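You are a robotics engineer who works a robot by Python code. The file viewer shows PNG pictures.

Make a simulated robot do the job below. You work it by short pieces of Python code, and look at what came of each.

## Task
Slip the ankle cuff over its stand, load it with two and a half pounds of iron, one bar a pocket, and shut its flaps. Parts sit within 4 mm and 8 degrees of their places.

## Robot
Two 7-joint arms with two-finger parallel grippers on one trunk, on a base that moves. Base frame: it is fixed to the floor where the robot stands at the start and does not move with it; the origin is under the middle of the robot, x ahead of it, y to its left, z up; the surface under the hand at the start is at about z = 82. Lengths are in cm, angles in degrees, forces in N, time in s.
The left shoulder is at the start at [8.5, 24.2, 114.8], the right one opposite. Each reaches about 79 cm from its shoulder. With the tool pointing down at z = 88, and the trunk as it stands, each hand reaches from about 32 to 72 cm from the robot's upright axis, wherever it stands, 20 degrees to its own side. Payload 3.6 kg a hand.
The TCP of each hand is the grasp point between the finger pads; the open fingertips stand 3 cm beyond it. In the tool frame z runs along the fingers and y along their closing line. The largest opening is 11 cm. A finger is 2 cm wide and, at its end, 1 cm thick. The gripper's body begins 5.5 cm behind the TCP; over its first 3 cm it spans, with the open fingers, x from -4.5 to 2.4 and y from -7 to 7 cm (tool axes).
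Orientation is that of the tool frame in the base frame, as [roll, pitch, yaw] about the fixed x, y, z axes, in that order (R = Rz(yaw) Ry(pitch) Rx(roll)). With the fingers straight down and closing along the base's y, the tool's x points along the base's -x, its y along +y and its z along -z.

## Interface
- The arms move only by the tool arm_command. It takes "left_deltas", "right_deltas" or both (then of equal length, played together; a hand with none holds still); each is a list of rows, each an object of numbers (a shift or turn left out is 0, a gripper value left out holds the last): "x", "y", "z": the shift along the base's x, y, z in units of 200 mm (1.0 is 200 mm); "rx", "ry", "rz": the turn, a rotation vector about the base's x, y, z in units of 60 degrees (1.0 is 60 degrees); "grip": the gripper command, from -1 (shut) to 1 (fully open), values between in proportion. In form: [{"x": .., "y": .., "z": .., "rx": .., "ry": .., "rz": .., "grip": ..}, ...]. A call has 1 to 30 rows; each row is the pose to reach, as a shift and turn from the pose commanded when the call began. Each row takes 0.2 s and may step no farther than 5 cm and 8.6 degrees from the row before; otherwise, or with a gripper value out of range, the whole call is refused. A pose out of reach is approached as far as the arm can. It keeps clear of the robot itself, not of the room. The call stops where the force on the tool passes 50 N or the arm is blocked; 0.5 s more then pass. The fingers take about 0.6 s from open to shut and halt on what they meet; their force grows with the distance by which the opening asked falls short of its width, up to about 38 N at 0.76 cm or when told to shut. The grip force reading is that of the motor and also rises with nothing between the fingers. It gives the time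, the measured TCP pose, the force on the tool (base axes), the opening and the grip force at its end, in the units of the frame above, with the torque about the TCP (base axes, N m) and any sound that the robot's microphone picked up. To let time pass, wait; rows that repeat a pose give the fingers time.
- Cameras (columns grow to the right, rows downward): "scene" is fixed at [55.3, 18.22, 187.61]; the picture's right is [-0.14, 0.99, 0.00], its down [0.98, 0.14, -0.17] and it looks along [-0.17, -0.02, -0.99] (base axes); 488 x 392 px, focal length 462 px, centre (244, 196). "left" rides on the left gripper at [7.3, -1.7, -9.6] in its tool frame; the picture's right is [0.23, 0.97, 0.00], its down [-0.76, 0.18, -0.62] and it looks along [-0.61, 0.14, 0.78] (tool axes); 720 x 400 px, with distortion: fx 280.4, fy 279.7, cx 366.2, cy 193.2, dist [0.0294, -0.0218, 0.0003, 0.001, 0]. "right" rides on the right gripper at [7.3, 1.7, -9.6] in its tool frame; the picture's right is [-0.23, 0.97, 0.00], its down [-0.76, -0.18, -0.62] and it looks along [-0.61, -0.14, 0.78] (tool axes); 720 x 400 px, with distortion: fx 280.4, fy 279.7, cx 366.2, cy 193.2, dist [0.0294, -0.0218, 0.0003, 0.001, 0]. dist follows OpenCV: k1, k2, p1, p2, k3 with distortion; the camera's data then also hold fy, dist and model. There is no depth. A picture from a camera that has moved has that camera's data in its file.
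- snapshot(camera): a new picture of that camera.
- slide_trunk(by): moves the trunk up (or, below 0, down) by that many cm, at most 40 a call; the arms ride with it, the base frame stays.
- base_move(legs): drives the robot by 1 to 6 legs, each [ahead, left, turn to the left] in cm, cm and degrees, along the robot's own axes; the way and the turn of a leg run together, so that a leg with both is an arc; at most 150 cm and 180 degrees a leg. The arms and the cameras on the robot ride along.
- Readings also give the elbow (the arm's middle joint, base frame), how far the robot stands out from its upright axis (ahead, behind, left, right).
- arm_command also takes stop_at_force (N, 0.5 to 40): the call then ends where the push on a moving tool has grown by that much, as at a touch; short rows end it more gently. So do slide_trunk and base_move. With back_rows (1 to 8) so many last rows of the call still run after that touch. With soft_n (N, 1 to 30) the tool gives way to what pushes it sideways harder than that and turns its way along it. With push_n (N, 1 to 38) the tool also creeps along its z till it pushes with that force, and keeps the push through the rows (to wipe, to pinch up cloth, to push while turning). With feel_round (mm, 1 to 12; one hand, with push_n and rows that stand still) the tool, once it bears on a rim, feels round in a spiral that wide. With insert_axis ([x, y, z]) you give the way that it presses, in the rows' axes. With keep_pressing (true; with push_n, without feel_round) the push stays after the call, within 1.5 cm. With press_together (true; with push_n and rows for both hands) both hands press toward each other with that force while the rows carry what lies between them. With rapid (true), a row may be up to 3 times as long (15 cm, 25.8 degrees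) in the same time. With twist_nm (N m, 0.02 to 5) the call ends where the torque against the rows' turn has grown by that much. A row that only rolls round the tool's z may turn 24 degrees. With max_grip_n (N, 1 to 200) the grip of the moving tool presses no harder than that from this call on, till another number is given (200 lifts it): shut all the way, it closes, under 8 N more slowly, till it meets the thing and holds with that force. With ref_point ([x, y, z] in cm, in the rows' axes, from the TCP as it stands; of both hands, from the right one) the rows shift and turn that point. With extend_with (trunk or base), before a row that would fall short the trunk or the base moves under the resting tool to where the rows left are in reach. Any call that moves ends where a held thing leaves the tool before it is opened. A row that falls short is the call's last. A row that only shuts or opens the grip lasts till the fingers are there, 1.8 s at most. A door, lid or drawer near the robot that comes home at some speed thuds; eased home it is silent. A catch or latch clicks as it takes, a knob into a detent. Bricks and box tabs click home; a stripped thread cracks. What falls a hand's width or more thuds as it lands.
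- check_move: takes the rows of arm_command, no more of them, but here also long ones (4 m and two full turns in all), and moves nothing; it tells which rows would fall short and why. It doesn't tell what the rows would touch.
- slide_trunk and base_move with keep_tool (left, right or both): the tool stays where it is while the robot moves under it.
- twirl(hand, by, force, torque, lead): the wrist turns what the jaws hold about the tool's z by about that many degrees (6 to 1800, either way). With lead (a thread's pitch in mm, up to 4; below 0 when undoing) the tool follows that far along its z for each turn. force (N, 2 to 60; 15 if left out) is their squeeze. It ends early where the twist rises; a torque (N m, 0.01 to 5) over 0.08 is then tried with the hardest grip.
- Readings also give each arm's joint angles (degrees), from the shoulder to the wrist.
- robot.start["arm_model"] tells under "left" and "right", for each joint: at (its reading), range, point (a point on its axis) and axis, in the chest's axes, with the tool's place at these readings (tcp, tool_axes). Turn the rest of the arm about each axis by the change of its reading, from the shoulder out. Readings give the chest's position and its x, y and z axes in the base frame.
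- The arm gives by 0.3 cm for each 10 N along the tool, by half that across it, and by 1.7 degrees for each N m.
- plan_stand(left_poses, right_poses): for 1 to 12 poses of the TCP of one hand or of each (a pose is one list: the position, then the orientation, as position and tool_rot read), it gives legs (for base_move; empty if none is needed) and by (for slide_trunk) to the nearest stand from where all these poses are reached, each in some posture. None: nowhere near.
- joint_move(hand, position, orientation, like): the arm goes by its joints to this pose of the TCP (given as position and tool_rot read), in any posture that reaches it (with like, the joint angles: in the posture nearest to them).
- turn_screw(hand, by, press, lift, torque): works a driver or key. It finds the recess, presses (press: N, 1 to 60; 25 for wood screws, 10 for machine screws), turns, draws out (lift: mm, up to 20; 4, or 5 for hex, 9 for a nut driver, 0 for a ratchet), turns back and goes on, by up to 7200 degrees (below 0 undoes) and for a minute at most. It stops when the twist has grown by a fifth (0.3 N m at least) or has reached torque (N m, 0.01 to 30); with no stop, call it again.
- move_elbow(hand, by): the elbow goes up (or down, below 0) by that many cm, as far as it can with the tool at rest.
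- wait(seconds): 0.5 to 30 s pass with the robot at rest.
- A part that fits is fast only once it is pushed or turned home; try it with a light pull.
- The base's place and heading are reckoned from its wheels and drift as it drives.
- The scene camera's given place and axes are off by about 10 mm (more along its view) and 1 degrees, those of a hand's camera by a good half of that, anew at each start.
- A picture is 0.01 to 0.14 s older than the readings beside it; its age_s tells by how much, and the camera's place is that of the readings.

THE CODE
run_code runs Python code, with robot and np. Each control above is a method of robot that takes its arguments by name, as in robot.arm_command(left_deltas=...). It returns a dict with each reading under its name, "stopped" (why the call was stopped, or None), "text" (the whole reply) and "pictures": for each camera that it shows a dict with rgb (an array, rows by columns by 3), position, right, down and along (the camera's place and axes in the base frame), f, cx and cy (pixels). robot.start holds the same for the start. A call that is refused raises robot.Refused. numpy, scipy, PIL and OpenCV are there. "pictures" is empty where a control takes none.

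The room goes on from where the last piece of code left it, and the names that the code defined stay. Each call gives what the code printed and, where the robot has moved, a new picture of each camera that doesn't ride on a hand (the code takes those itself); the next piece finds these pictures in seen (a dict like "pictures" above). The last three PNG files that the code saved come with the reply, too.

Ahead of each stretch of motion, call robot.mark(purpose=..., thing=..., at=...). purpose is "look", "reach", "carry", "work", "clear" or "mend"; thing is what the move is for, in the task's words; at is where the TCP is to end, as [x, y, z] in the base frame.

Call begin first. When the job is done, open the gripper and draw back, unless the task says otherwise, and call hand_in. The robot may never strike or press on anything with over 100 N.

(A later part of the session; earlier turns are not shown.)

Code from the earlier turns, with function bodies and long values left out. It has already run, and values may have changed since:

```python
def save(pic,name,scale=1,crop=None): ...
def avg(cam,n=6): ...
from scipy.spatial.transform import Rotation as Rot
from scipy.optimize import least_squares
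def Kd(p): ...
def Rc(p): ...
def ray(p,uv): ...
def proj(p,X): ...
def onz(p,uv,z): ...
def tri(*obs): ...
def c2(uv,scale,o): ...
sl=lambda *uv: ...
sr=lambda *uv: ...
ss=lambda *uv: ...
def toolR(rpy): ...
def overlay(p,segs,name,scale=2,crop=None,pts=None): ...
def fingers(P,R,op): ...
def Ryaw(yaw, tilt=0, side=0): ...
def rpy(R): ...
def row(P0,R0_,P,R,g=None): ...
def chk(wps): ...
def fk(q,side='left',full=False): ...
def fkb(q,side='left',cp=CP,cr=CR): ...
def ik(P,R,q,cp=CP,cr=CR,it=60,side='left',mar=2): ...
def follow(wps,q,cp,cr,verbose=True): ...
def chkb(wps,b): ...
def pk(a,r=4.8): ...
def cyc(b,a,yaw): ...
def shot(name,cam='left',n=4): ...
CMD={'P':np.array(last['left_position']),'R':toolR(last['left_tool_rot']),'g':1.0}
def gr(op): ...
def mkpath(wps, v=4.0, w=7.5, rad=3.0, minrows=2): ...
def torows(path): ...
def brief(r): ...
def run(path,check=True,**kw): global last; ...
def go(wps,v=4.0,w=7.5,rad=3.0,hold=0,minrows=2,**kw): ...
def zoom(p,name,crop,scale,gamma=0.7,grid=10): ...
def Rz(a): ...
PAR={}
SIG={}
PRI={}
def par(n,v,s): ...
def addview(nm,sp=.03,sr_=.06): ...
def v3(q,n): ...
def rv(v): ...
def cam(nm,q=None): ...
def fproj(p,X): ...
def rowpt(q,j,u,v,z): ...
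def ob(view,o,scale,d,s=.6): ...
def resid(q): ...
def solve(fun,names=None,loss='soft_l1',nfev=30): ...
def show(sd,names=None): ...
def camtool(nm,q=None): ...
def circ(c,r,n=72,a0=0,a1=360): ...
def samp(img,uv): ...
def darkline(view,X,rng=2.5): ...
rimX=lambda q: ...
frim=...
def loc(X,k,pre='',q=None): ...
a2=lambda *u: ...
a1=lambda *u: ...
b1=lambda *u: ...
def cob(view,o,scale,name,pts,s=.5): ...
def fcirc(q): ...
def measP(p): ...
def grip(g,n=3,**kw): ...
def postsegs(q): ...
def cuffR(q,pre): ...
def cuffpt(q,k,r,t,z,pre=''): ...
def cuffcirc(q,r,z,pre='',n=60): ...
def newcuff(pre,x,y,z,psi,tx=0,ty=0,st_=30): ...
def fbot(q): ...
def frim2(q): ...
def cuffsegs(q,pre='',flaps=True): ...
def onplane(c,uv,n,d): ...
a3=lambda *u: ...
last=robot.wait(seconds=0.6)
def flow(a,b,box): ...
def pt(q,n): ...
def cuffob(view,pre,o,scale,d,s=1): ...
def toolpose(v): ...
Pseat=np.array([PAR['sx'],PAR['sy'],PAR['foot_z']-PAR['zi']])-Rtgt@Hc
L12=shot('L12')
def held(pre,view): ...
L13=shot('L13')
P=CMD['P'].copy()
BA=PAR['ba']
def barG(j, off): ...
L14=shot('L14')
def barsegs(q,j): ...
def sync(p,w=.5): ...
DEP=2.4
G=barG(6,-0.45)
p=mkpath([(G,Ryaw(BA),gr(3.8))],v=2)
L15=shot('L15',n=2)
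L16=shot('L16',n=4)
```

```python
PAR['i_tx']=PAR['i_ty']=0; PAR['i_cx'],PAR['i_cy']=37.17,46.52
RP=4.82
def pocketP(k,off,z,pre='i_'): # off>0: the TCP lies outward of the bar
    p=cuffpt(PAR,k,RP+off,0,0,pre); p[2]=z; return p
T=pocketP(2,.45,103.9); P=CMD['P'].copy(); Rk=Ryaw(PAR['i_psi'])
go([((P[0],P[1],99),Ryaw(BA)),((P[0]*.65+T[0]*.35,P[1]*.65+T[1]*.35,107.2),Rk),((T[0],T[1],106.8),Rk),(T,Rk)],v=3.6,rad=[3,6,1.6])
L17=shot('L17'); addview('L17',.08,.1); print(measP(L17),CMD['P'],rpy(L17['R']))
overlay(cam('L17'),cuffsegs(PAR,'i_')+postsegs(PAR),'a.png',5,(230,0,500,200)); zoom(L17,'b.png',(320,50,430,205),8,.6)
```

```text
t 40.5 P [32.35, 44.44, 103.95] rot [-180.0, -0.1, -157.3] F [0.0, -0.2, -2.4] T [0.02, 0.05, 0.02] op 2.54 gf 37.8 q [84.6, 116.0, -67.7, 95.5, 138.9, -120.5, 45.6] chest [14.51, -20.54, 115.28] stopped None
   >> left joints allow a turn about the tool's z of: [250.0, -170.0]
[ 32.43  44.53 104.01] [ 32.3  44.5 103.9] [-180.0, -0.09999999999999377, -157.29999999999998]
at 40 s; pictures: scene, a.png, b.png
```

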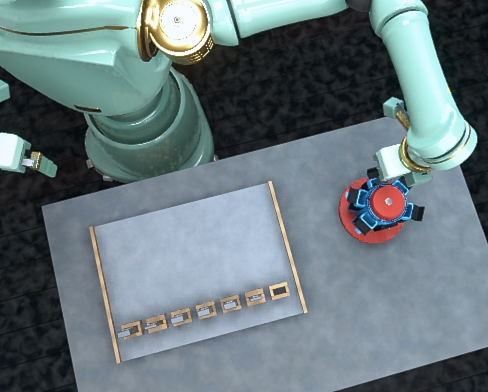

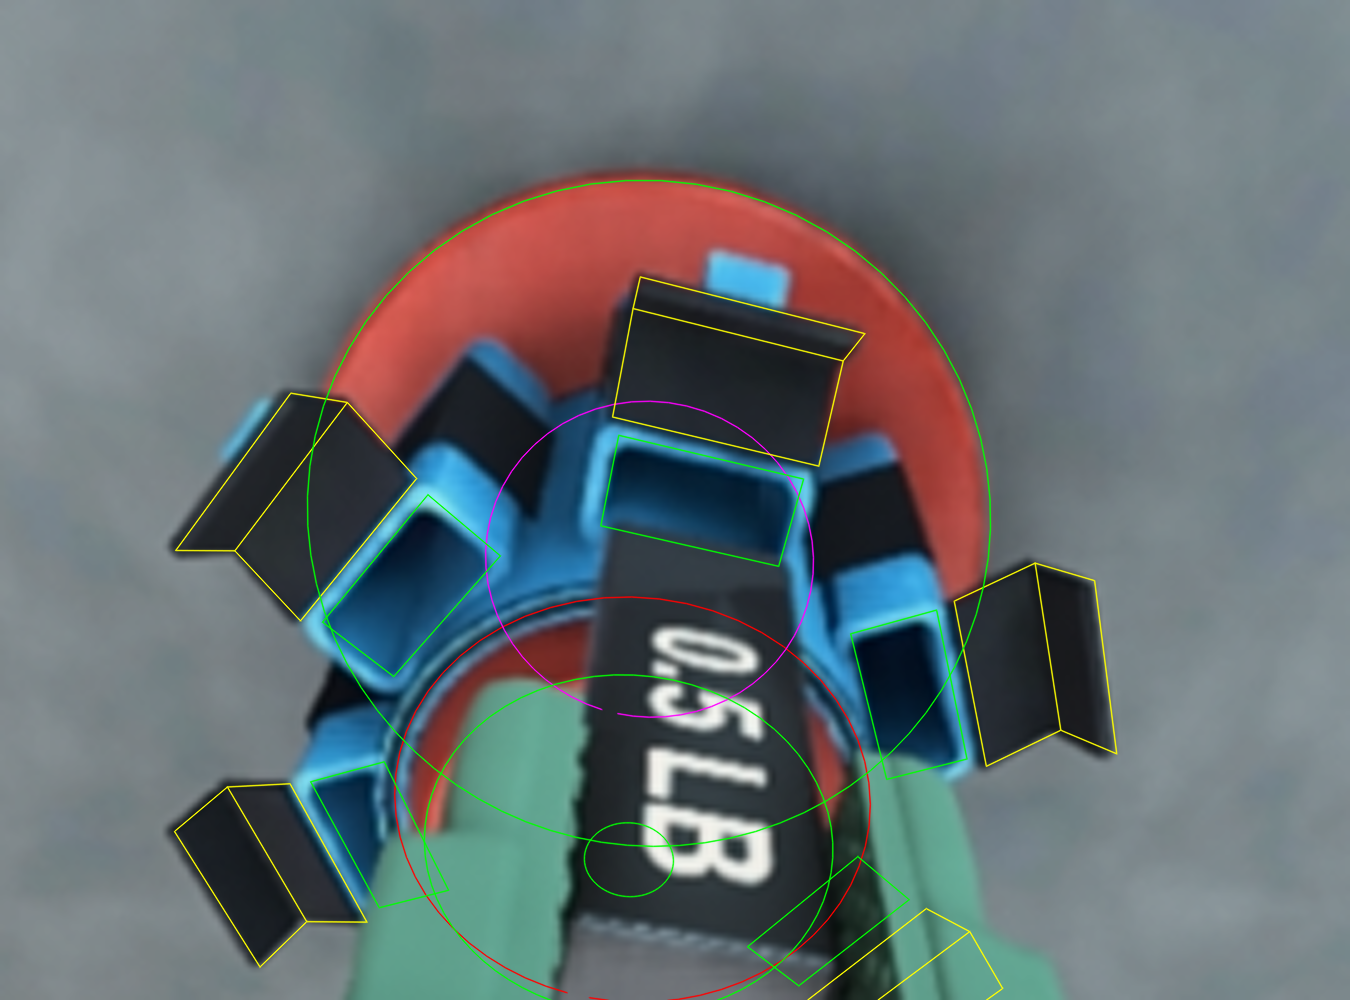

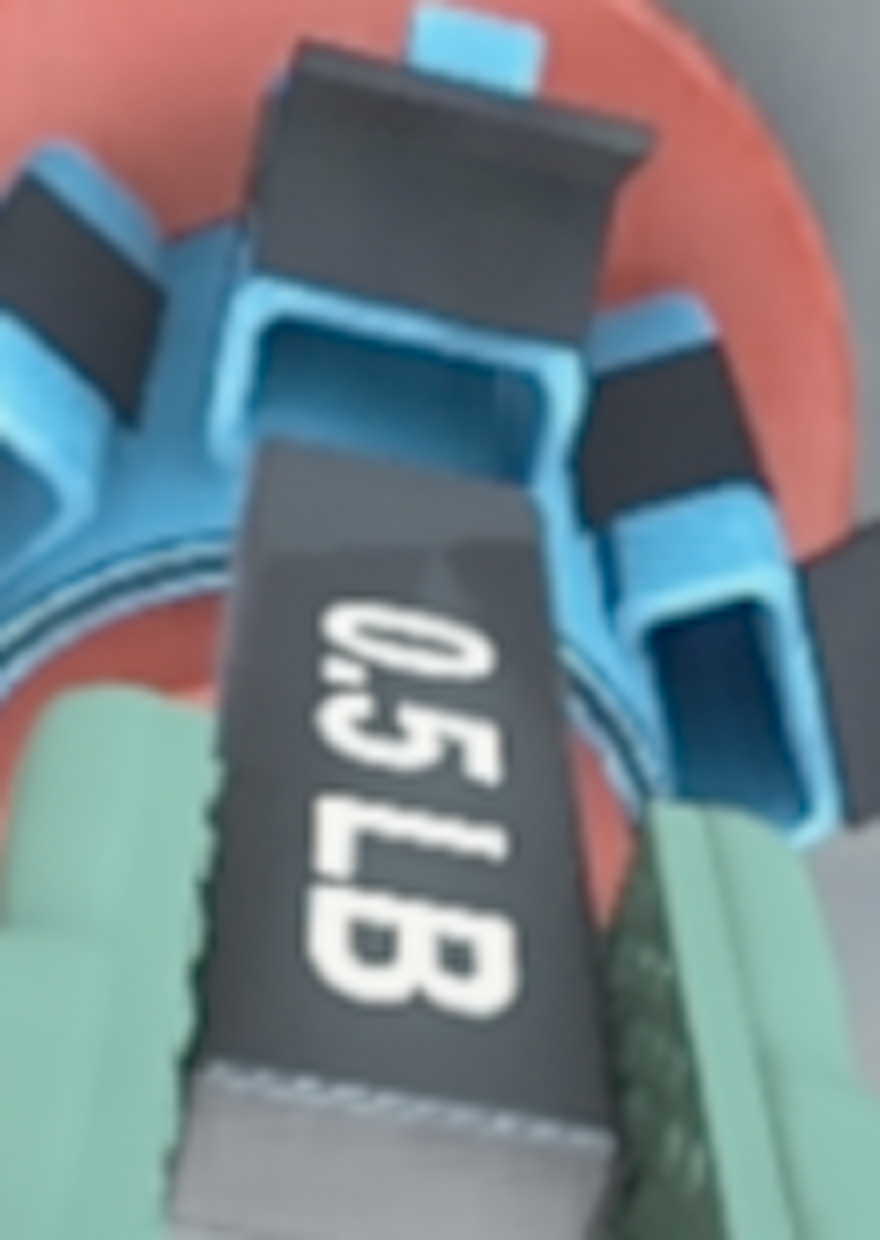

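```python
ct=camtool('L17'); z8=lambda *u:c2(u,8,(320,50))
for x in (0,.1,.2,.3): print(x,[onplane(ct,z8(*u),(1,0,0),x) for u in [(197,1062),(613,1131),(257,435),(535,493)]])
ob('L14',(130,20),4,{'j6f-':(872,484),'j6f+':(1049,520),'j6b-':(860,548),'j6b+':(1030,582),'j4f-':(5,300),'j4f+':(219,346),'j4b+':(233,420),'j4gf-':(275,61),'j4gf+':(503,119),'j4hf-':(205,91),'j4hf+':(463,151),'j4hb+':(468,321),'j5gf-':(585,137),'j5gf+':(795,188),'j5hf-':(546,170),'j5hf+':(784,229),'j5hb+':(765,387),'j6gf-':(871,209),'j6gf+':(1067,255),'j6hf-':(862,247),'j6hf+':(1083,298),'j6hb-':(835,404),'j3gf+':(187,41),'j3hf+':(115,69),'Rlf':(1078,614)},.7)
cuffob('L17','i',(230,0),5,{'k2A+':(708,250),'k2A-':(790,267),'k2O+':(637,273),'k2O-':(860,329),'k2H+':(609,420),'k2H-':(818,468),'k3D-':(469,357),'k1D+':(899,461),'k3O+':(172,548),'k3B+':(233,553),'k3H+':(298,622),'k3H-':(414,481),'k3C-':(345,397),'k4T-':(173,833),'k4B-':(227,788),'k4H-':(290,785),'k4T+':(258,967),'k4B+':(304,923),'k1H+':(953,600),'k1H-':(984,768),'k1B-':(1058,733),'k1T-':(1115,756),'k1O+':(1097,578),'k1C+':(1035,559)},.8)
cuffob('S0','i',(330,145),9,{'k2T+':(332,215),'k2T-':(466,182),'k1T+':(683,240),'k1T-':(785,335),'k0T+':(857,550),'k0T-':(828,685),'k4T+':(322,813)},.7)
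SIG['i_tx']=SIG['i_ty']=.15; PRI['i_tx']=PRI['i_ty']=0
EXTRA=[frim,fcirc,fbot,frim2,lambda q:np.array([(q['i_cx']-q['sx'])/.08,(q['i_cy']-q['sy'])/.08,(q['i_cz']-82.78)/.12])]
sd=solve(resid); show(sd,[n for n in PAR if n[:2] in('i_','le','L1')]+'sx sy bx by bz bw bt gz hz zh H'.split())
Pt,Rt=toolpose('L17'); print(Pt,rpy(Rt)); ct=camtool('L17')
for x in (0.05,.1,.15): 
    b=[onplane(ct,z8(*u),(1,0,0),x) for u in [(197,1062),(613,1131),(257,435),(535,493)]]; print(x,b,[loc(Pt+Rt@v,2,'i_') for v in b])
c17=cam('L17'); print([loc(onz(c17,z8(*u),PAR['i_cz']+9.27),2,'i_') for u in [(400,337),(400,305),(252,380),(222,375),(545,430),(575,435)]])
```

```text
0 [array([ 0.  , -1.18,  0.84]), array([0.  , 1.2 , 0.91]), array([-0.  , -1.24,  9.95]), array([ 0.  ,  1.25, 10.05])]
0.1 [array([ 0.1 , -1.18,  0.7 ]), array([0.1 , 1.16, 0.77]), array([ 0.1 , -1.25,  9.69]), array([0.1 , 1.21, 9.79])]
0.2 [array([ 0.2 , -1.19,  0.57]), array([0.2 , 1.12, 0.64]), array([ 0.2 , -1.25,  9.43]), array([0.2 , 1.17, 9.53])]
0.3 [array([ 0.3 , -1.2 ,  0.43]), array([0.3 , 1.08, 0.5 ]), array([ 0.3 , -1.26,  9.17]), array([0.3 , 1.13, 9.27])]
rms 0.65
left_tx -0.14±0.03; left_rx -0.06±0.08; left_ty -0.39±0.04; left_ry -0.38±0.08; left_tz 0.39±0.10; left_rz 0.03±0.08; L1_tx -0.03±0.05; L1_rx 0.08±0.07; L1_ty -0.05±0.06; L1_ry 0.06±0.08; L1_tz 0.03±0.04; L1_rz -0.10±0.06; L10_tx 0.00±0.08; L10_rx -0.00±0.10; L10_ty 0.00±0.08; L10_ry -0.00±0.10; L10_tz -0.00±0.08; L10_rz -0.00±0.10; L11_tx 0.04±0.05; L11_rx 0.04±0.09; L11_ty -0.01±0.05; L11_ry 0.00±0.09; L11_tz 0.04±0.06; L11_rz -0.01±0.09; L12_tx -0.00±0.08; L12_rx -0.00±0.10; L12_ty 0.00±0.08; L12_ry 0.00±0.10; L12_tz -0.00±0.08; L12_rz 0.00±0.10; i_cx 37.18±0.08; i_cy 46.52±0.08; i_cz 82.80±0.08; i_psi 22.59±0.18; i_tx -0.02±0.14; i_ty 0.02±0.14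; L13_tx 0.00±0.08; L13_rx 0.00±0.10; L13_ty -0.00±0.08; L13_ry -0.00±0.10; L13_tz 0.00±0.08; L13_rz -0.00±0.10; L14_tx -0.02±0.05; L14_rx 0.02±0.08; L14_ty -0.00±0.05; L14_ry 0.00±0.08; L14_tz 0.02±0.05; L14_rz 0.02±0.08; L17_tx -0.04±0.06; L17_rx 0.00±0.09; L17_ty 0.00±0.06; L17_ry 0.02±0.09; L17_tz 0.02±0.07; L17_rz 0.01±0.10; sx 37.15±0.07; sy 46.48±0.08; bx 64.07±0.08; by 12.74±0.05; bz 91.79±0.10; bw 1.22±0.01; bt 0.52±0.01; gz 82.76±0.11; hz 85.17±0.11; zh 9.30±0.10; H 10.77±0.10
[ 32.5   44.56 104.07] [-179.6719298216924, -0.12471622836604136, -157.38788346994284]
0.05 [array([ 0.05, -1.18,  0.77]), array([0.05, 1.18, 0.84]), array([ 0.05, -1.24,  9.82]), array([0.05, 1.23, 9.91])] [array([  5.13,   1.2 , 103.31]), array([  5.13,  -1.16, 103.22]), array([ 5.15,  1.31, 94.26]), array([ 5.15, -1.16, 94.15])]
0.1 [array([ 0.1 , -1.18,  0.7 ]), array([0.1 , 1.16, 0.77]), array([ 0.1 , -1.24,  9.69]), array([0.1 , 1.21, 9.78])] [array([  5.18,   1.2 , 103.37]), array([  5.18,  -1.14, 103.29]), array([ 5.2 ,  1.32, 94.39]), array([ 5.2 , -1.14, 94.28])]
0.15 [array([ 0.15, -1.19,  0.64]), array([0.15, 1.14, 0.7 ]), array([ 0.15, -1.25,  9.56]), array([0.15, 1.19, 9.65])] [array([  5.23,   1.21, 103.44]), array([  5.23,  -1.12, 103.36]), array([ 5.25,  1.32, 94.52]), array([ 5.25, -1.12, 94.41])]
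[array([ 5.52,  0.14, 92.07]), array([ 5.8 ,  0.21, 92.07]), array([ 4.81,  1.4 , 92.07]), array([ 4.8 ,  1.69, 92.07]), array([ 4.98, -1.41, 92.07]), array([ 4.99, -1.7 , 92.07])]
at 40 s; pictures: none, as the robot has not moved
```

```python
def rad(k,pre='i_'):
    a=np.radians(PAR[pre+'psi']+60*(k+1)); return np.array([np.cos(a),np.sin(a),0]),np.array([-np.sin(a),np.cos(a),0])
er,et=rad(2); dP=er*.18-et*.05; P=CMD['P'].copy(); zrel=PAR['i_cz']+9.3+3+.25
dz=zrel-Pt[2]
p=[np.r_[P+dP+[0,0,-.7],0,0,0,-1]]+[np.r_[P+dP+[0,0,z],0,0,0,-1] for z in np.linspace(-1.5,dz,8)]
r=run(p,stop_at_force=5)
L18=shot('L18'); addview('L18',.08,.1); print(measP(L18),CMD['P'],rpy(L18['R']))
print([flow(L17,L18,bx) for bx in [(355,135,395,170)]])
overlay(cam('L18'),cuffsegs(PAR,'i_'),'a.png',5,(230,30,520,260))
```

```text
t 44.7 P [32.18, 44.26, 95.47] rot [-180.0, -0.1, -157.3] F [-0.3, -0.6, 0.2] T [0.01, 0.04, -0.01] op 2.54 gf 38.1 q [92.9, 116.3, -87.2, 98.3, 125.2, -103.6, 37.6] chest [14.49, -20.55, 115.31] stopped stopped in row 9 (left hand): the force on the tool changed by as much as was asked; the commanded pose now lies on the row's line, as far along as the tool got
   >> left joints allow a turn about the tool's z of: [240.0, -180.0]
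   >> stopped in row 9 (left hand): the force on the tool changed by as much as was asked; the commanded pose now lies on the row's line, as far along as the tool got
[32.23 44.37 95.48] [32.18 44.26 95.47] [-180.0, -0.09999999999999377, -157.29999999999998]
[(array([-0.06,  0.15]), 0.728)]
at 45 s; pictures: scene, a.png
```

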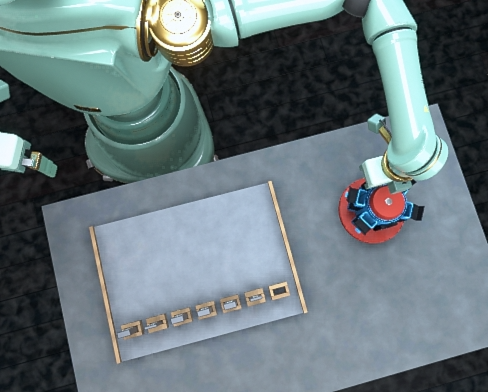

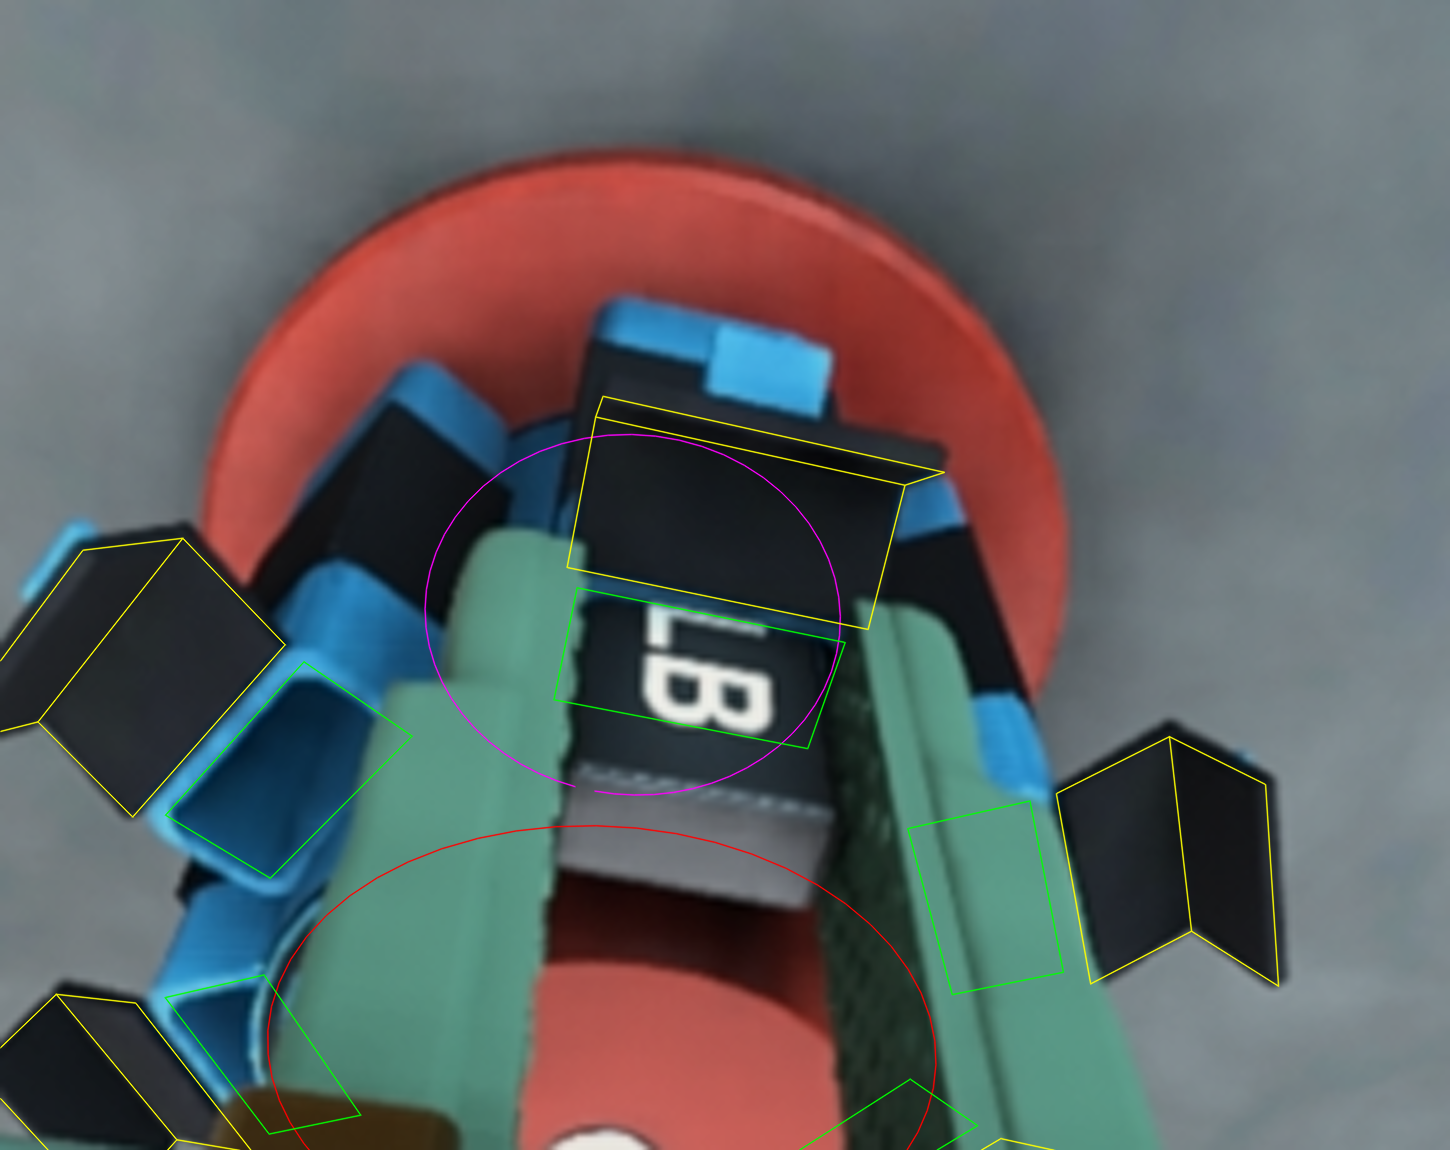

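```python
CMD['P']=measP(L18); CMD['R']=Rk
robot.mark(purpose='clear',thing='0.5 LB iron bar',at=(CMD['P']+[0,0,4]).tolist())
grip(gr(3.4),1)
L19=shot('L19'); addview('L19',.08,.1); S19=shot('S19','scene')
overlay(cam('L19'),cuffsegs(PAR,'i_'),'a.png',5,(230,30,520,260)); zoom(L19,'b.png',(320,120,430,230),8,.5)
```

```text
t 45.3 P [32.15, 44.28, 95.49] rot [-180.0, -0.2, -157.3] F [-0.2, 0.1, 0.3] T [-0.01, 0.01, -0.02] op 3.38 gf 0.0 q [92.8, 116.3, -87.2, 98.2, 125.3, -103.6, 37.5] chest [14.5, -20.55, 115.31] stopped None
   >> left joints allow a turn about the tool's z of: [240.0, -180.0]
at 45 s; pictures: scene, a.png, b.png
```

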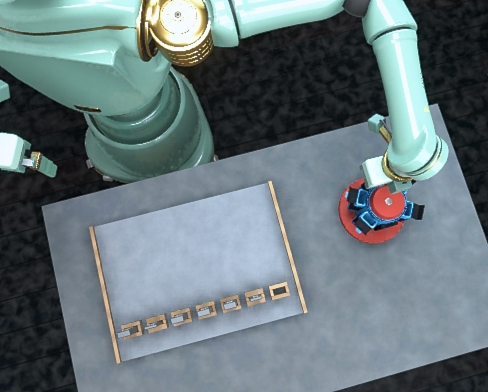

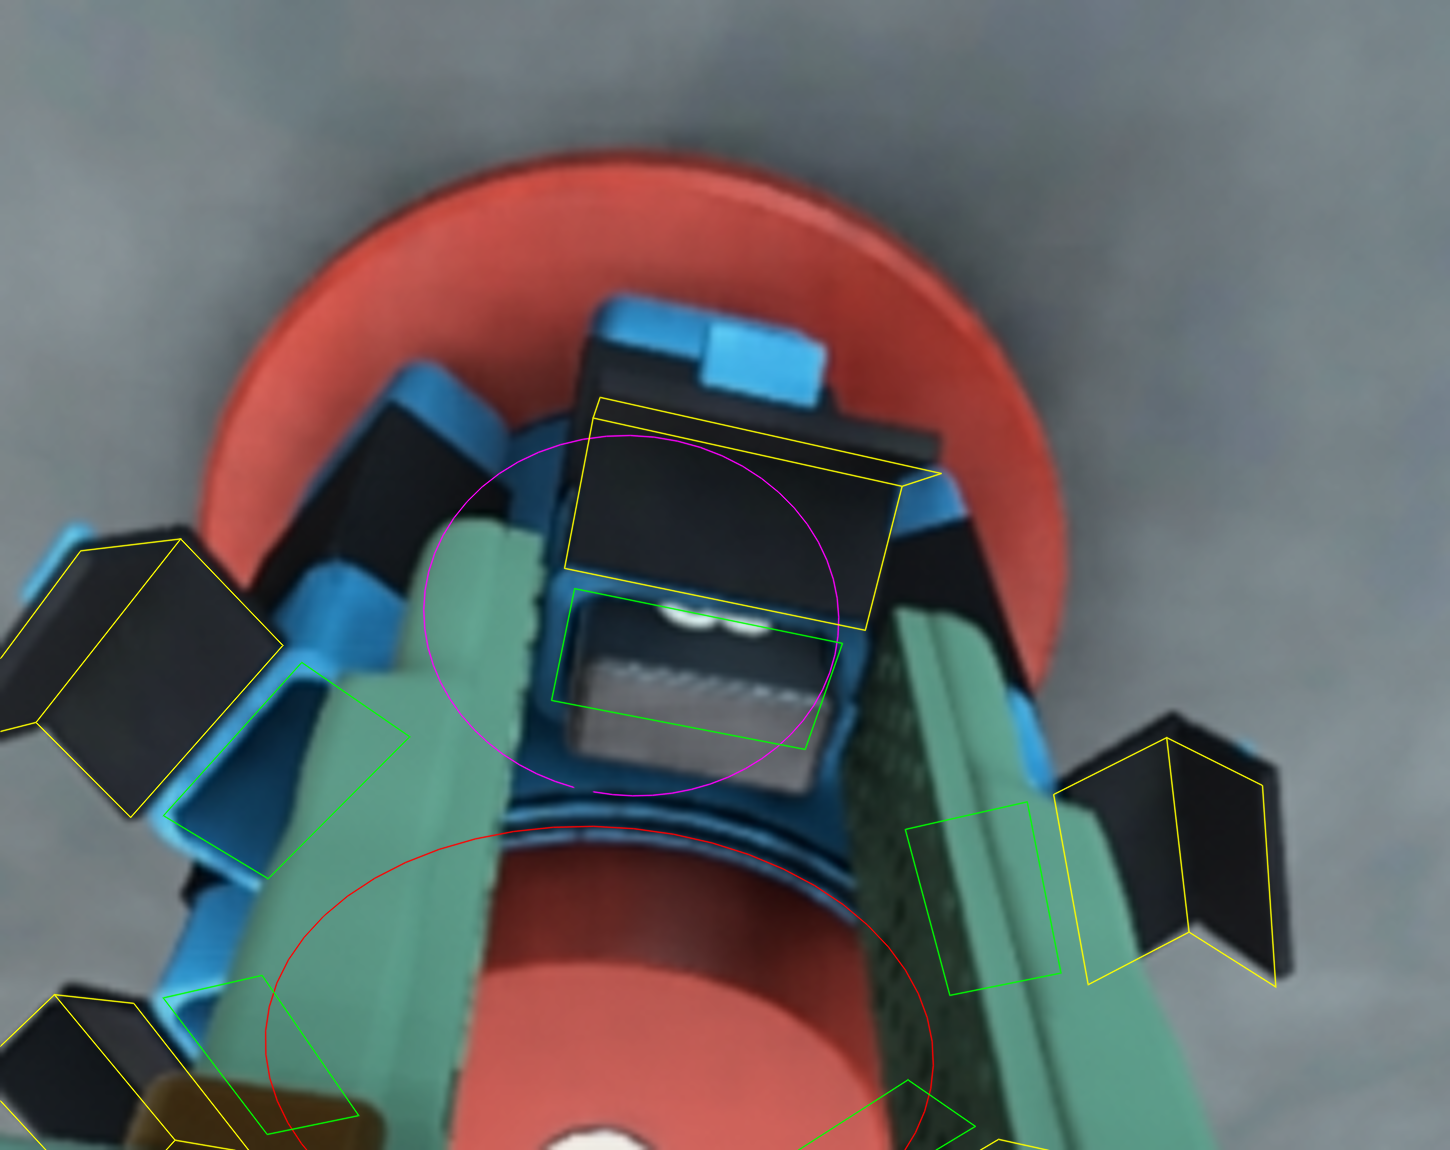

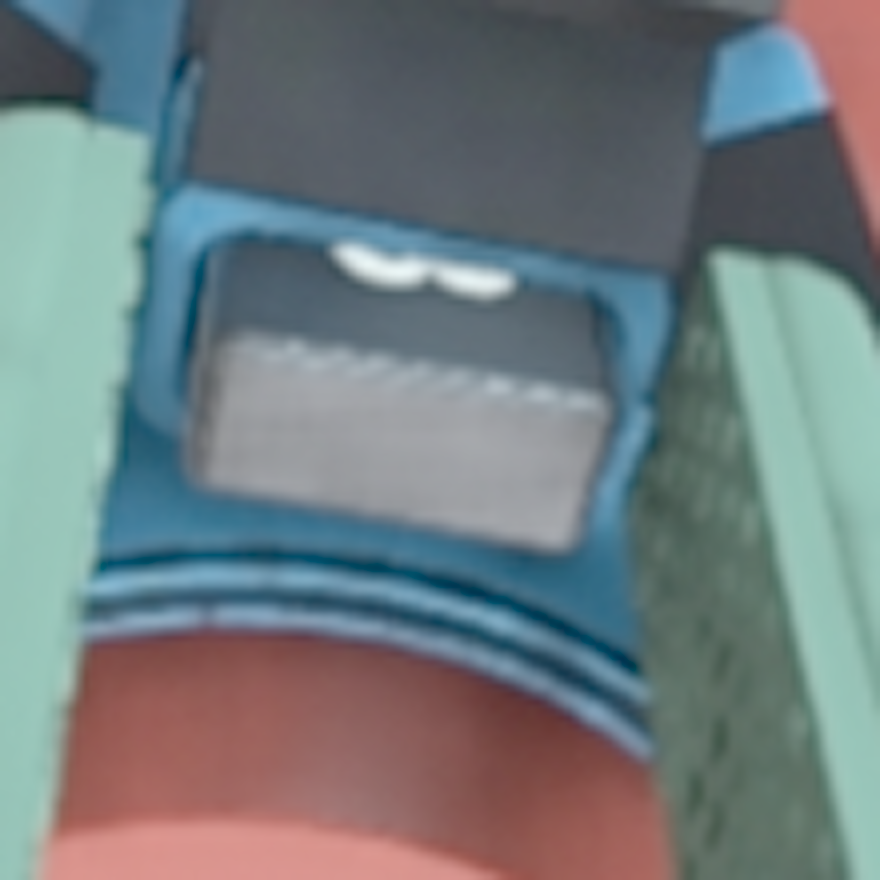

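```python
c19=cam('L19'); er,et=rad(2); C=np.array([PAR['i_cx'],PAR['i_cy'],0])
print([loc(onplane(c19,c2(u,8,(320,120)),er,er@C+5.42),2,'i_') for u in[(222,335),(612,398)]])
DEP=2.3
def fetch(j,k,outside):
    off=-.45 if outside else .45
    G=barG(j,off); P=CMD['P'].copy()
    robot.mark(purpose='reach',thing='0.5 LB iron bar',at=G.tolist())
    go([((P[0],P[1],102),CMD['R'],gr(3.4)),((G[0],G[1],101),Ryaw(BA),gr(3.9)),((G[0],G[1],95.5),Ryaw(BA),gr(3.9)),(G,Ryaw(BA),gr(3.9))],v=3.8,rad=[3,3,1]); print(last['left_elbow'])
    return G
def carry(k,outside,name):
    yaw=(PAR['i_psi']+60*(k+1)-(180 if outside else 0)+180)%360-180; Rk=Ryaw(yaw)
    T=pocketP(k,.45,103.9); P=CMD['P'].copy()
    robot.mark(purpose='carry',thing='0.5 LB iron bar',at=pocketP(k,.45,95.6).tolist())
    Rm=Ryaw(BA+.3*(yaw-BA))
    go([((P[0],P[1],103.5),Ryaw(BA)),((P[0]*.65+T[0]*.35,P[1]*.65+T[1]*.35,107.2),Rm),((T[0],T[1],106.8),Rk),(T,Rk)],v=3.7,rad=[3,6,1.6]); print(last['left_elbow'])
    p=shot(name); addview(name,.08,.1); print(measP(p),CMD['P'],rpy(p['R']),rpy(Rk)); return p,Rk
def heldbar(view,x0,z0=3-2.3,L=9.0):
    P,R=toolpose(view); sg=[]
    for z in (z0,z0+L): sg.append(([P+R@np.array([x0+a*.56,b*1.24,z]) for a,b in[(1,1),(1,-1),(-1,-1),(-1,1),(1,1)]],(0,255,255)))
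    return sg
G=fetch(4,3,True)
L20=shot('L20',n=2); addview('L20',.08,.1); print(measP(L20),G)
overlay(cam('L20'),sum([barsegs(PAR,j) for j in range(2,6)],[]),'a.png',4,(200,20,520,270))
```

```text
[array([ 5.42,  1.18, 93.07]), array([ 5.42, -1.27, 92.91])]
t 49.0 P [61.62, 17.51, 92.61] rot [-179.8, -0.1, -157.1] F [0.9, 0.3, -0.3] T [-0.01, -0.01, 0.0] op 3.86 gf 0.1 q [76.5, 57.0, -61.8, 87.6, 118.0, -119.9, 90.9] chest [14.44, -20.62, 115.45] stopped None
   >> left joints allow a turn about the tool's z of: [280.0, -80.0]
[34.58, 28.33, 108.91]
[61.75 17.52 92.62] [61.59 17.55 92.49]
at 49 s; pictures: scene, a.png
```

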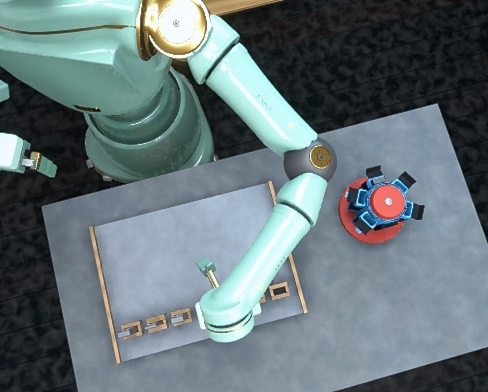

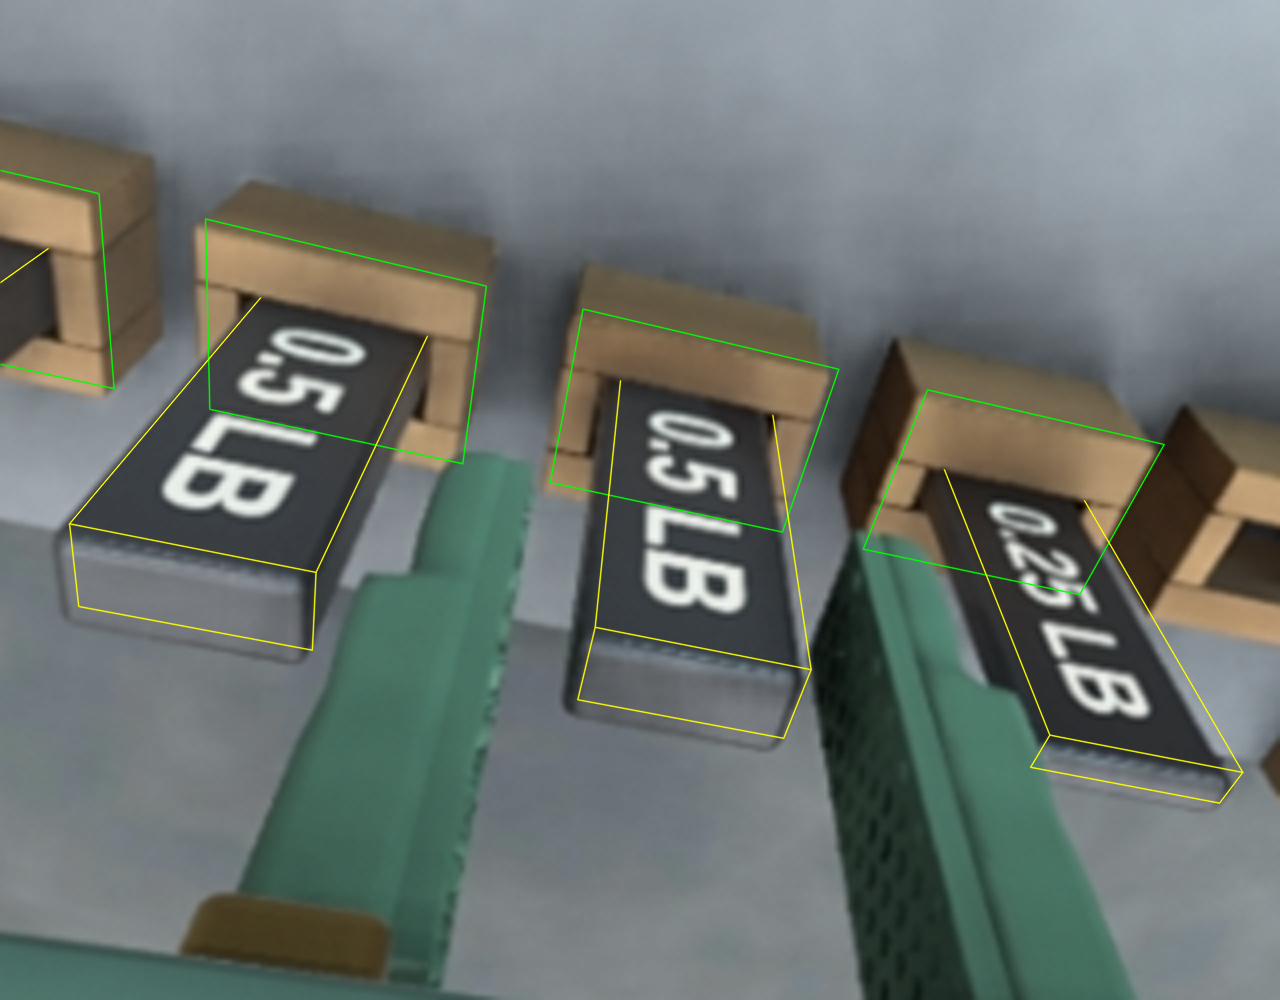

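```python
grip(-1,1)
L21=shot('L21',n=2); addview('L21',.08,.1)
L22,Rk=carry(3,True,'L22')
overlay(cam('L22'),cuffsegs(PAR,'i_')+heldbar('L22',-.45),'a.png',5,(230,20,500,230)); zoom(L22,'b.png',(320,50,430,215),7,.6)
```

```text
t 49.5 P [61.52, 17.6, 92.77] rot [-179.8, -0.1, -157.1] F [-0.1, 0.5, -0.5] T [-0.02, -0.05, 0.01] op 2.5 gf 38.2 q [76.6, 57.1, -61.8, 87.7, 118.1, -120.0, 90.9] chest [14.44, -20.61, 115.45] stopped None
   >> left joints allow a turn about the tool's z of: [280.0, -80.0]
t 53.0 P [36.32, 41.38, 103.94] rot [-179.8, -0.1, -97.5] F [0.7, 0.6, -2.2] T [0.04, 0.0, -0.01] op 2.5 gf 38.4 q [95.7, 109.8, -71.7, 99.2, 140.7, -129.5, 119.8] chest [14.64, -20.62, 114.89] stopped None
   >> left joints allow a turn about the tool's z of: [310.0, -100.0]
[8.86, 33.93, 116.27]
[ 36.28  41.36 104.  ] [ 36.5  41.3 103.9] [-179.8, -0.09999999999999377, -97.49999999999999] [-180.0, 0.0, -97.41242189583119]
at 53 s; pictures: scene, a.png, b.png
```

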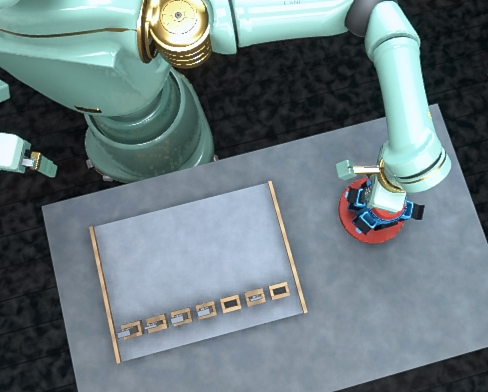

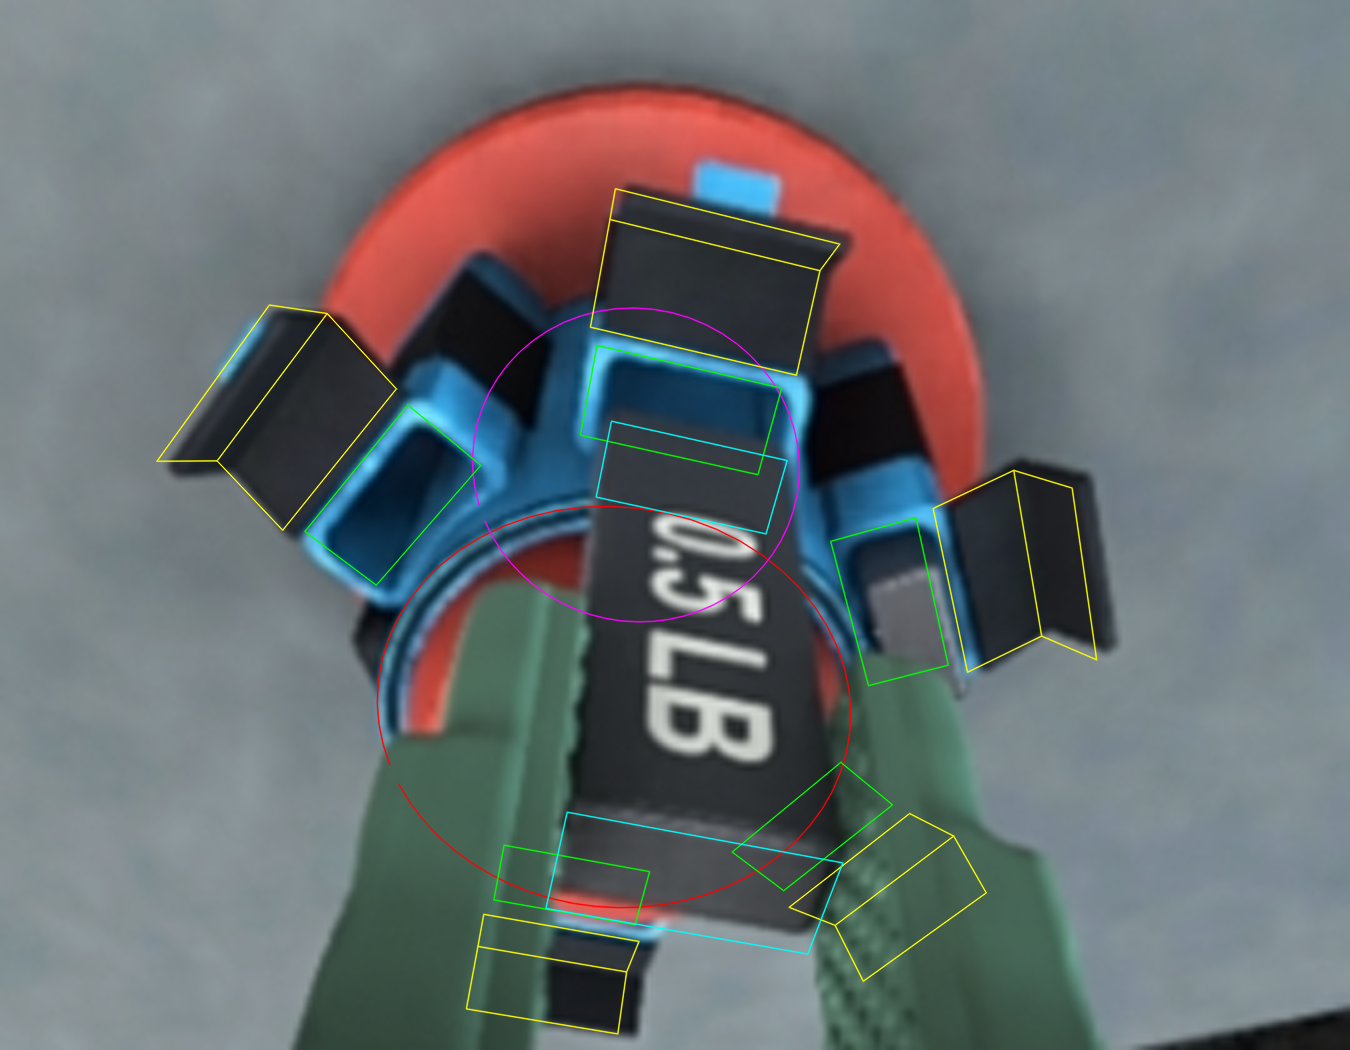

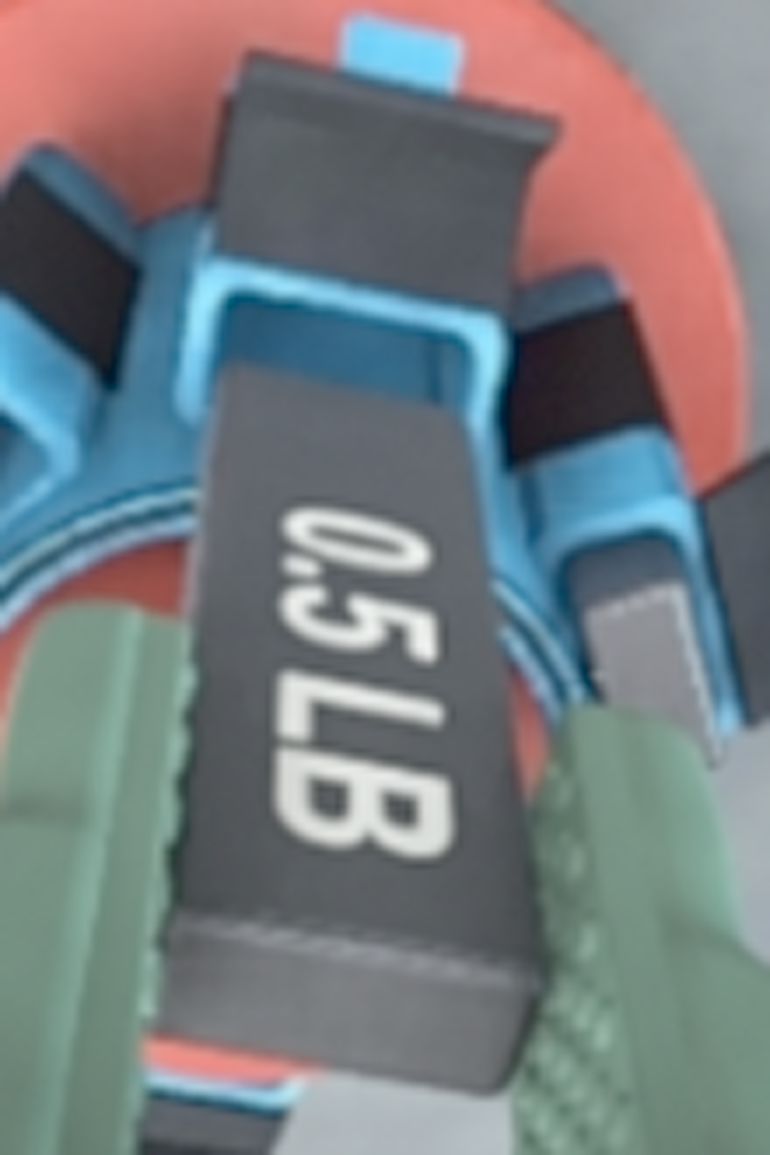

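```python
def fitcuff(view,pre,o,scale,d,base='i_',s=.7):
    newcuff(pre,PAR[base+'cx'],PAR[base+'cy'],PAR['i_cz'],PAR[base+'psi'],PAR[base+'tx'],PAR[base+'ty'],.7)
    SIG[pre+'_cx']=SIG[pre+'_cy']=.2; SIG[pre+'_cz']=.12; SIG[pre+'_psi']=3
    c=cam(view); ns=[pre+':'+k for k in d]; uv=np.array([c2(u,scale,o) for u in d.values()])
    f=lambda q:((fproj(c,np.array([pt(q,n) for n in ns]))-uv)/s).ravel()
    sd=solve(f,[n for n in PAR if n.startswith(pre+'_')]); show(sd)
    e=f(PAR).reshape(-1,2)*s; print({k:x.round(1).tolist() for k,x in zip(d,e) if np.linalg.norm(x)>1})
def fitbar(view,o,scale,tl,tr,bl,br,z0):
    # front face corners in the tool frame; returns centre of top, centre of bottom
    ct=camtool(view); uv=np.array([c2(u,scale,o) for u in(tl,tr,bl,br)])
    def pts(x):
        R=rv([x[3],x[4],x[5]]); return np.array([x[:3]+R@np.array([.58,b*x[6],z]) for z,b in[(0,-1),(0,1),(9.0,-1),(9.0,1)]])
    f=lambda x:np.r_[((fproj(ct,pts(x))-uv)/.6).ravel(),(x[2]-z0)/.12,x[3]/.5,x[4]/.5,x[5]/.5,(x[6]-1.21)/.03]
    x=least_squares(f,[0,0,z0,0,0,0,1.21]).x; R=rv(x[3:6]); print('bar',x,f(x)[:8]); return x[:3],x[:3]+R@[0,0,9.],R
def locf(X,k,pre):
    l=cuffR(PAR,pre).T@(np.array(X)-v3(PAR,pre+'c')); return Rz(-60*(k+1))@l
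def align(view,k,pre,bar):
    Pt,Rt=toolpose(view); top=Pt+Rt@bar[0]; bot=Pt+Rt@bar[1]; print('top',locf(top,k,pre),'bottom',locf(bot,k,pre),'tcp',locf(Pt,k,pre))
    Rc_=cuffR(PAR,pre)@Rz(60*(k+1)); Rb_=Rt@bar[2]
    sgn=np.sign(Rb_[:,0]@Rc_[:,0]); Rdes=Rc_@np.diag([sgn,-sgn,-1.]); dR=Rdes@Rb_.T; print('turn',Rot.from_matrix(dR).as_rotvec(degrees=True))
    ax=Rc_[:,2]; lb=locf(bot,k,pre); want=cuffpt(PAR,k,RP,0,lb[2],pre); dP=want-(Pt+dR@(bot-Pt)); print('shift',dP)
    return dP,dR,ax,locf(Pt+dP,k,pre)[2]
def insert(al,zend=12.78,**kw):
    dP,dR,ax,zt=al; P=CMD['P'].copy(); r_=Rot.from_matrix(dR).as_rotvec(degrees=True); D=zt-zend
    p=[np.r_[P+dP-ax*d,r_,-1] for d in np.r_[.6,np.linspace(1.4,D,8)]]
    Rn=dR@CMD['R']; r=run(p,stop_at_force=5,**kw); CMD['R']=Rn; print('wanted end',p[-1][:3]); return r
fitcuff('L22','c2',(230,20),5,{'k3A+':(696,159),'k3A-':(781,176),'k3O+':(626,182),'k3O-':(853,234),'k3H+':(602,333),'k3H-':(812,378),'k4D-':(466,266),'k2D+':(899,363),'k4O+':(167,468),'k4B+':(229,472),'k4H+':(296,537),'k4H-':(407,395),'k4C-':(335,314),'k2H+':(946,507),'k2H-':(983,668),'k2B-':(1056,634),'k2T-':(1115,650),'k2O+':(1091,474),'k2C+':(1025,457),'k0T-':(635,1037),'k0H-':(657,942)})
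bar=fitbar('L22',(320,50),7,(176,912),(541,974),(226,360),(466,408),.92)
al=align('L22',3,'c2_',bar)
overlay(cam('L22'),cuffsegs(PAR,'c2_')+heldbar('L22',bar[0][0],bar[0][2]),'a.png',5,(230,20,500,230))
```

```text
rms 9.48
c2_cx 36.96±0.05; c2_cy 46.59±0.06; c2_cz 82.89±0.05; c2_psi 23.78±0.16; c2_tx 0.36±0.33; c2_ty -0.43±0.29
{'k3H-': [-0.7, -0.8], 'k4D-': [-0.2, 1.1], 'k0T-': [-29.5, -3.9], 'k0H-': [-30.7, -3.9]}
bar [-0.43  0.01  0.87  0.38  0.66 -0.22  1.19] [-0.41 -0.67  0.36  0.16  0.46 -0.08 -0.38  0.81]
top [ 4.71  0.03 20.34] bottom [ 4.89  0.08 11.34] tcp [ 5.14  0.03 21.21]
turn [1.15 0.19 1.1 ]
shift [-0.03 -0.12 -0.01]
at 53 s; pictures: a.png
```

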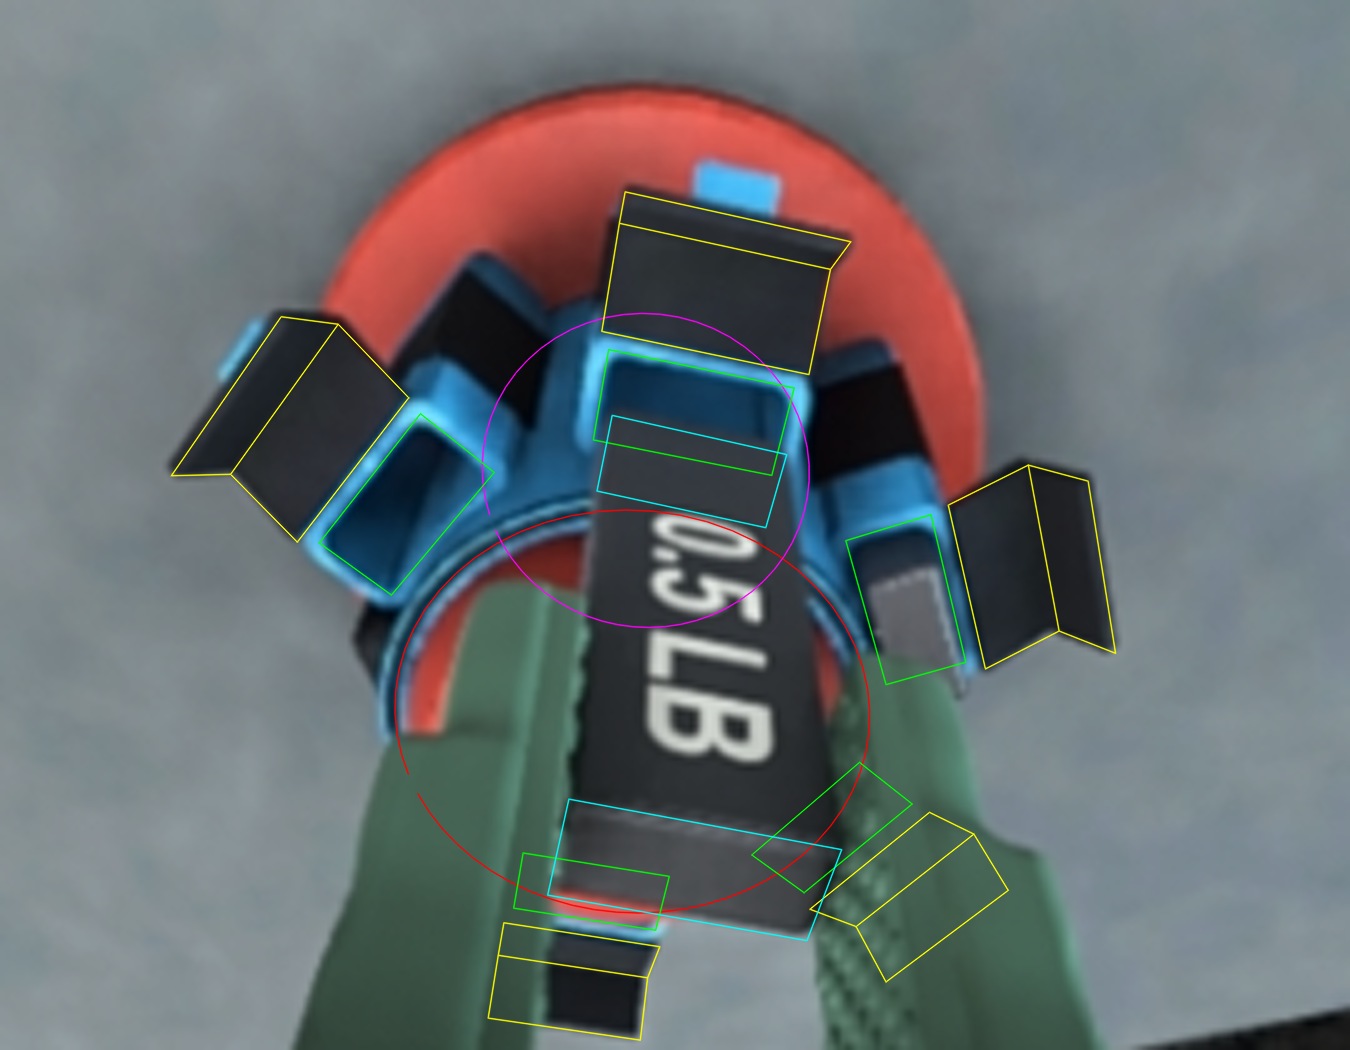

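```python
fitcuff('L22','c2',(230,20),5,{'k3A+':(696,159),'k3A-':(781,176),'k3O+':(626,182),'k3O-':(853,234),'k3H+':(602,333),'k3H-':(812,378),'k4D-':(466,266),'k2D+':(899,363),'k4O+':(167,468),'k4B+':(229,472),'k4H+':(296,537),'k4H-':(407,395),'k4C-':(335,314),'k2H+':(946,507),'k2H-':(983,668),'k2B-':(1056,634),'k2T-':(1115,650),'k2O+':(1091,474),'k2C+':(1025,457),'k0T+':(635,1037),'k0H+':(657,942)})
al=align('L22',3,'c2_',bar)
assert np.linalg.norm(al[0])<.4
r=insert(al)
L23=shot('L23'); addview('L23',.08,.1); print(measP(L23))
overlay(cam('L23'),cuffsegs(PAR,'c2_'),'a.png',4,(200,30,560,290))
```

```text
rms 0.52
c2_cx 36.98±0.05; c2_cy 46.52±0.05; c2_cz 82.84±0.05; c2_psi 23.53±0.14; c2_tx -0.07±0.28; c2_ty -0.41±0.29
{'k3H-': [-0.8, -0.7]}
top [ 4.8   0.03 20.35] bottom [ 4.91  0.07 11.35] tcp [ 5.24  0.03 21.22]
turn [0.71 0.21 0.85]
shift [-0.02 -0.03 -0.  ]
t 56.7 P [36.48, 41.31, 95.5] rot [179.8, 0.7, -96.4] F [0.0, 0.5, -3.3] T [0.0, 0.0, -0.02] op 2.5 gf 38.2 q [104.3, 110.6, -93.9, 101.5, 123.2, -109.8, 110.4] chest [14.38, -20.57, 115.63] stopped None
   >> left joints allow a turn about the tool's z of: [310.0, -70.0]
wanted end [36.54 41.26 95.46]
[36.48 41.37 95.49]
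at 57 s; pictures: scene, a.png
```

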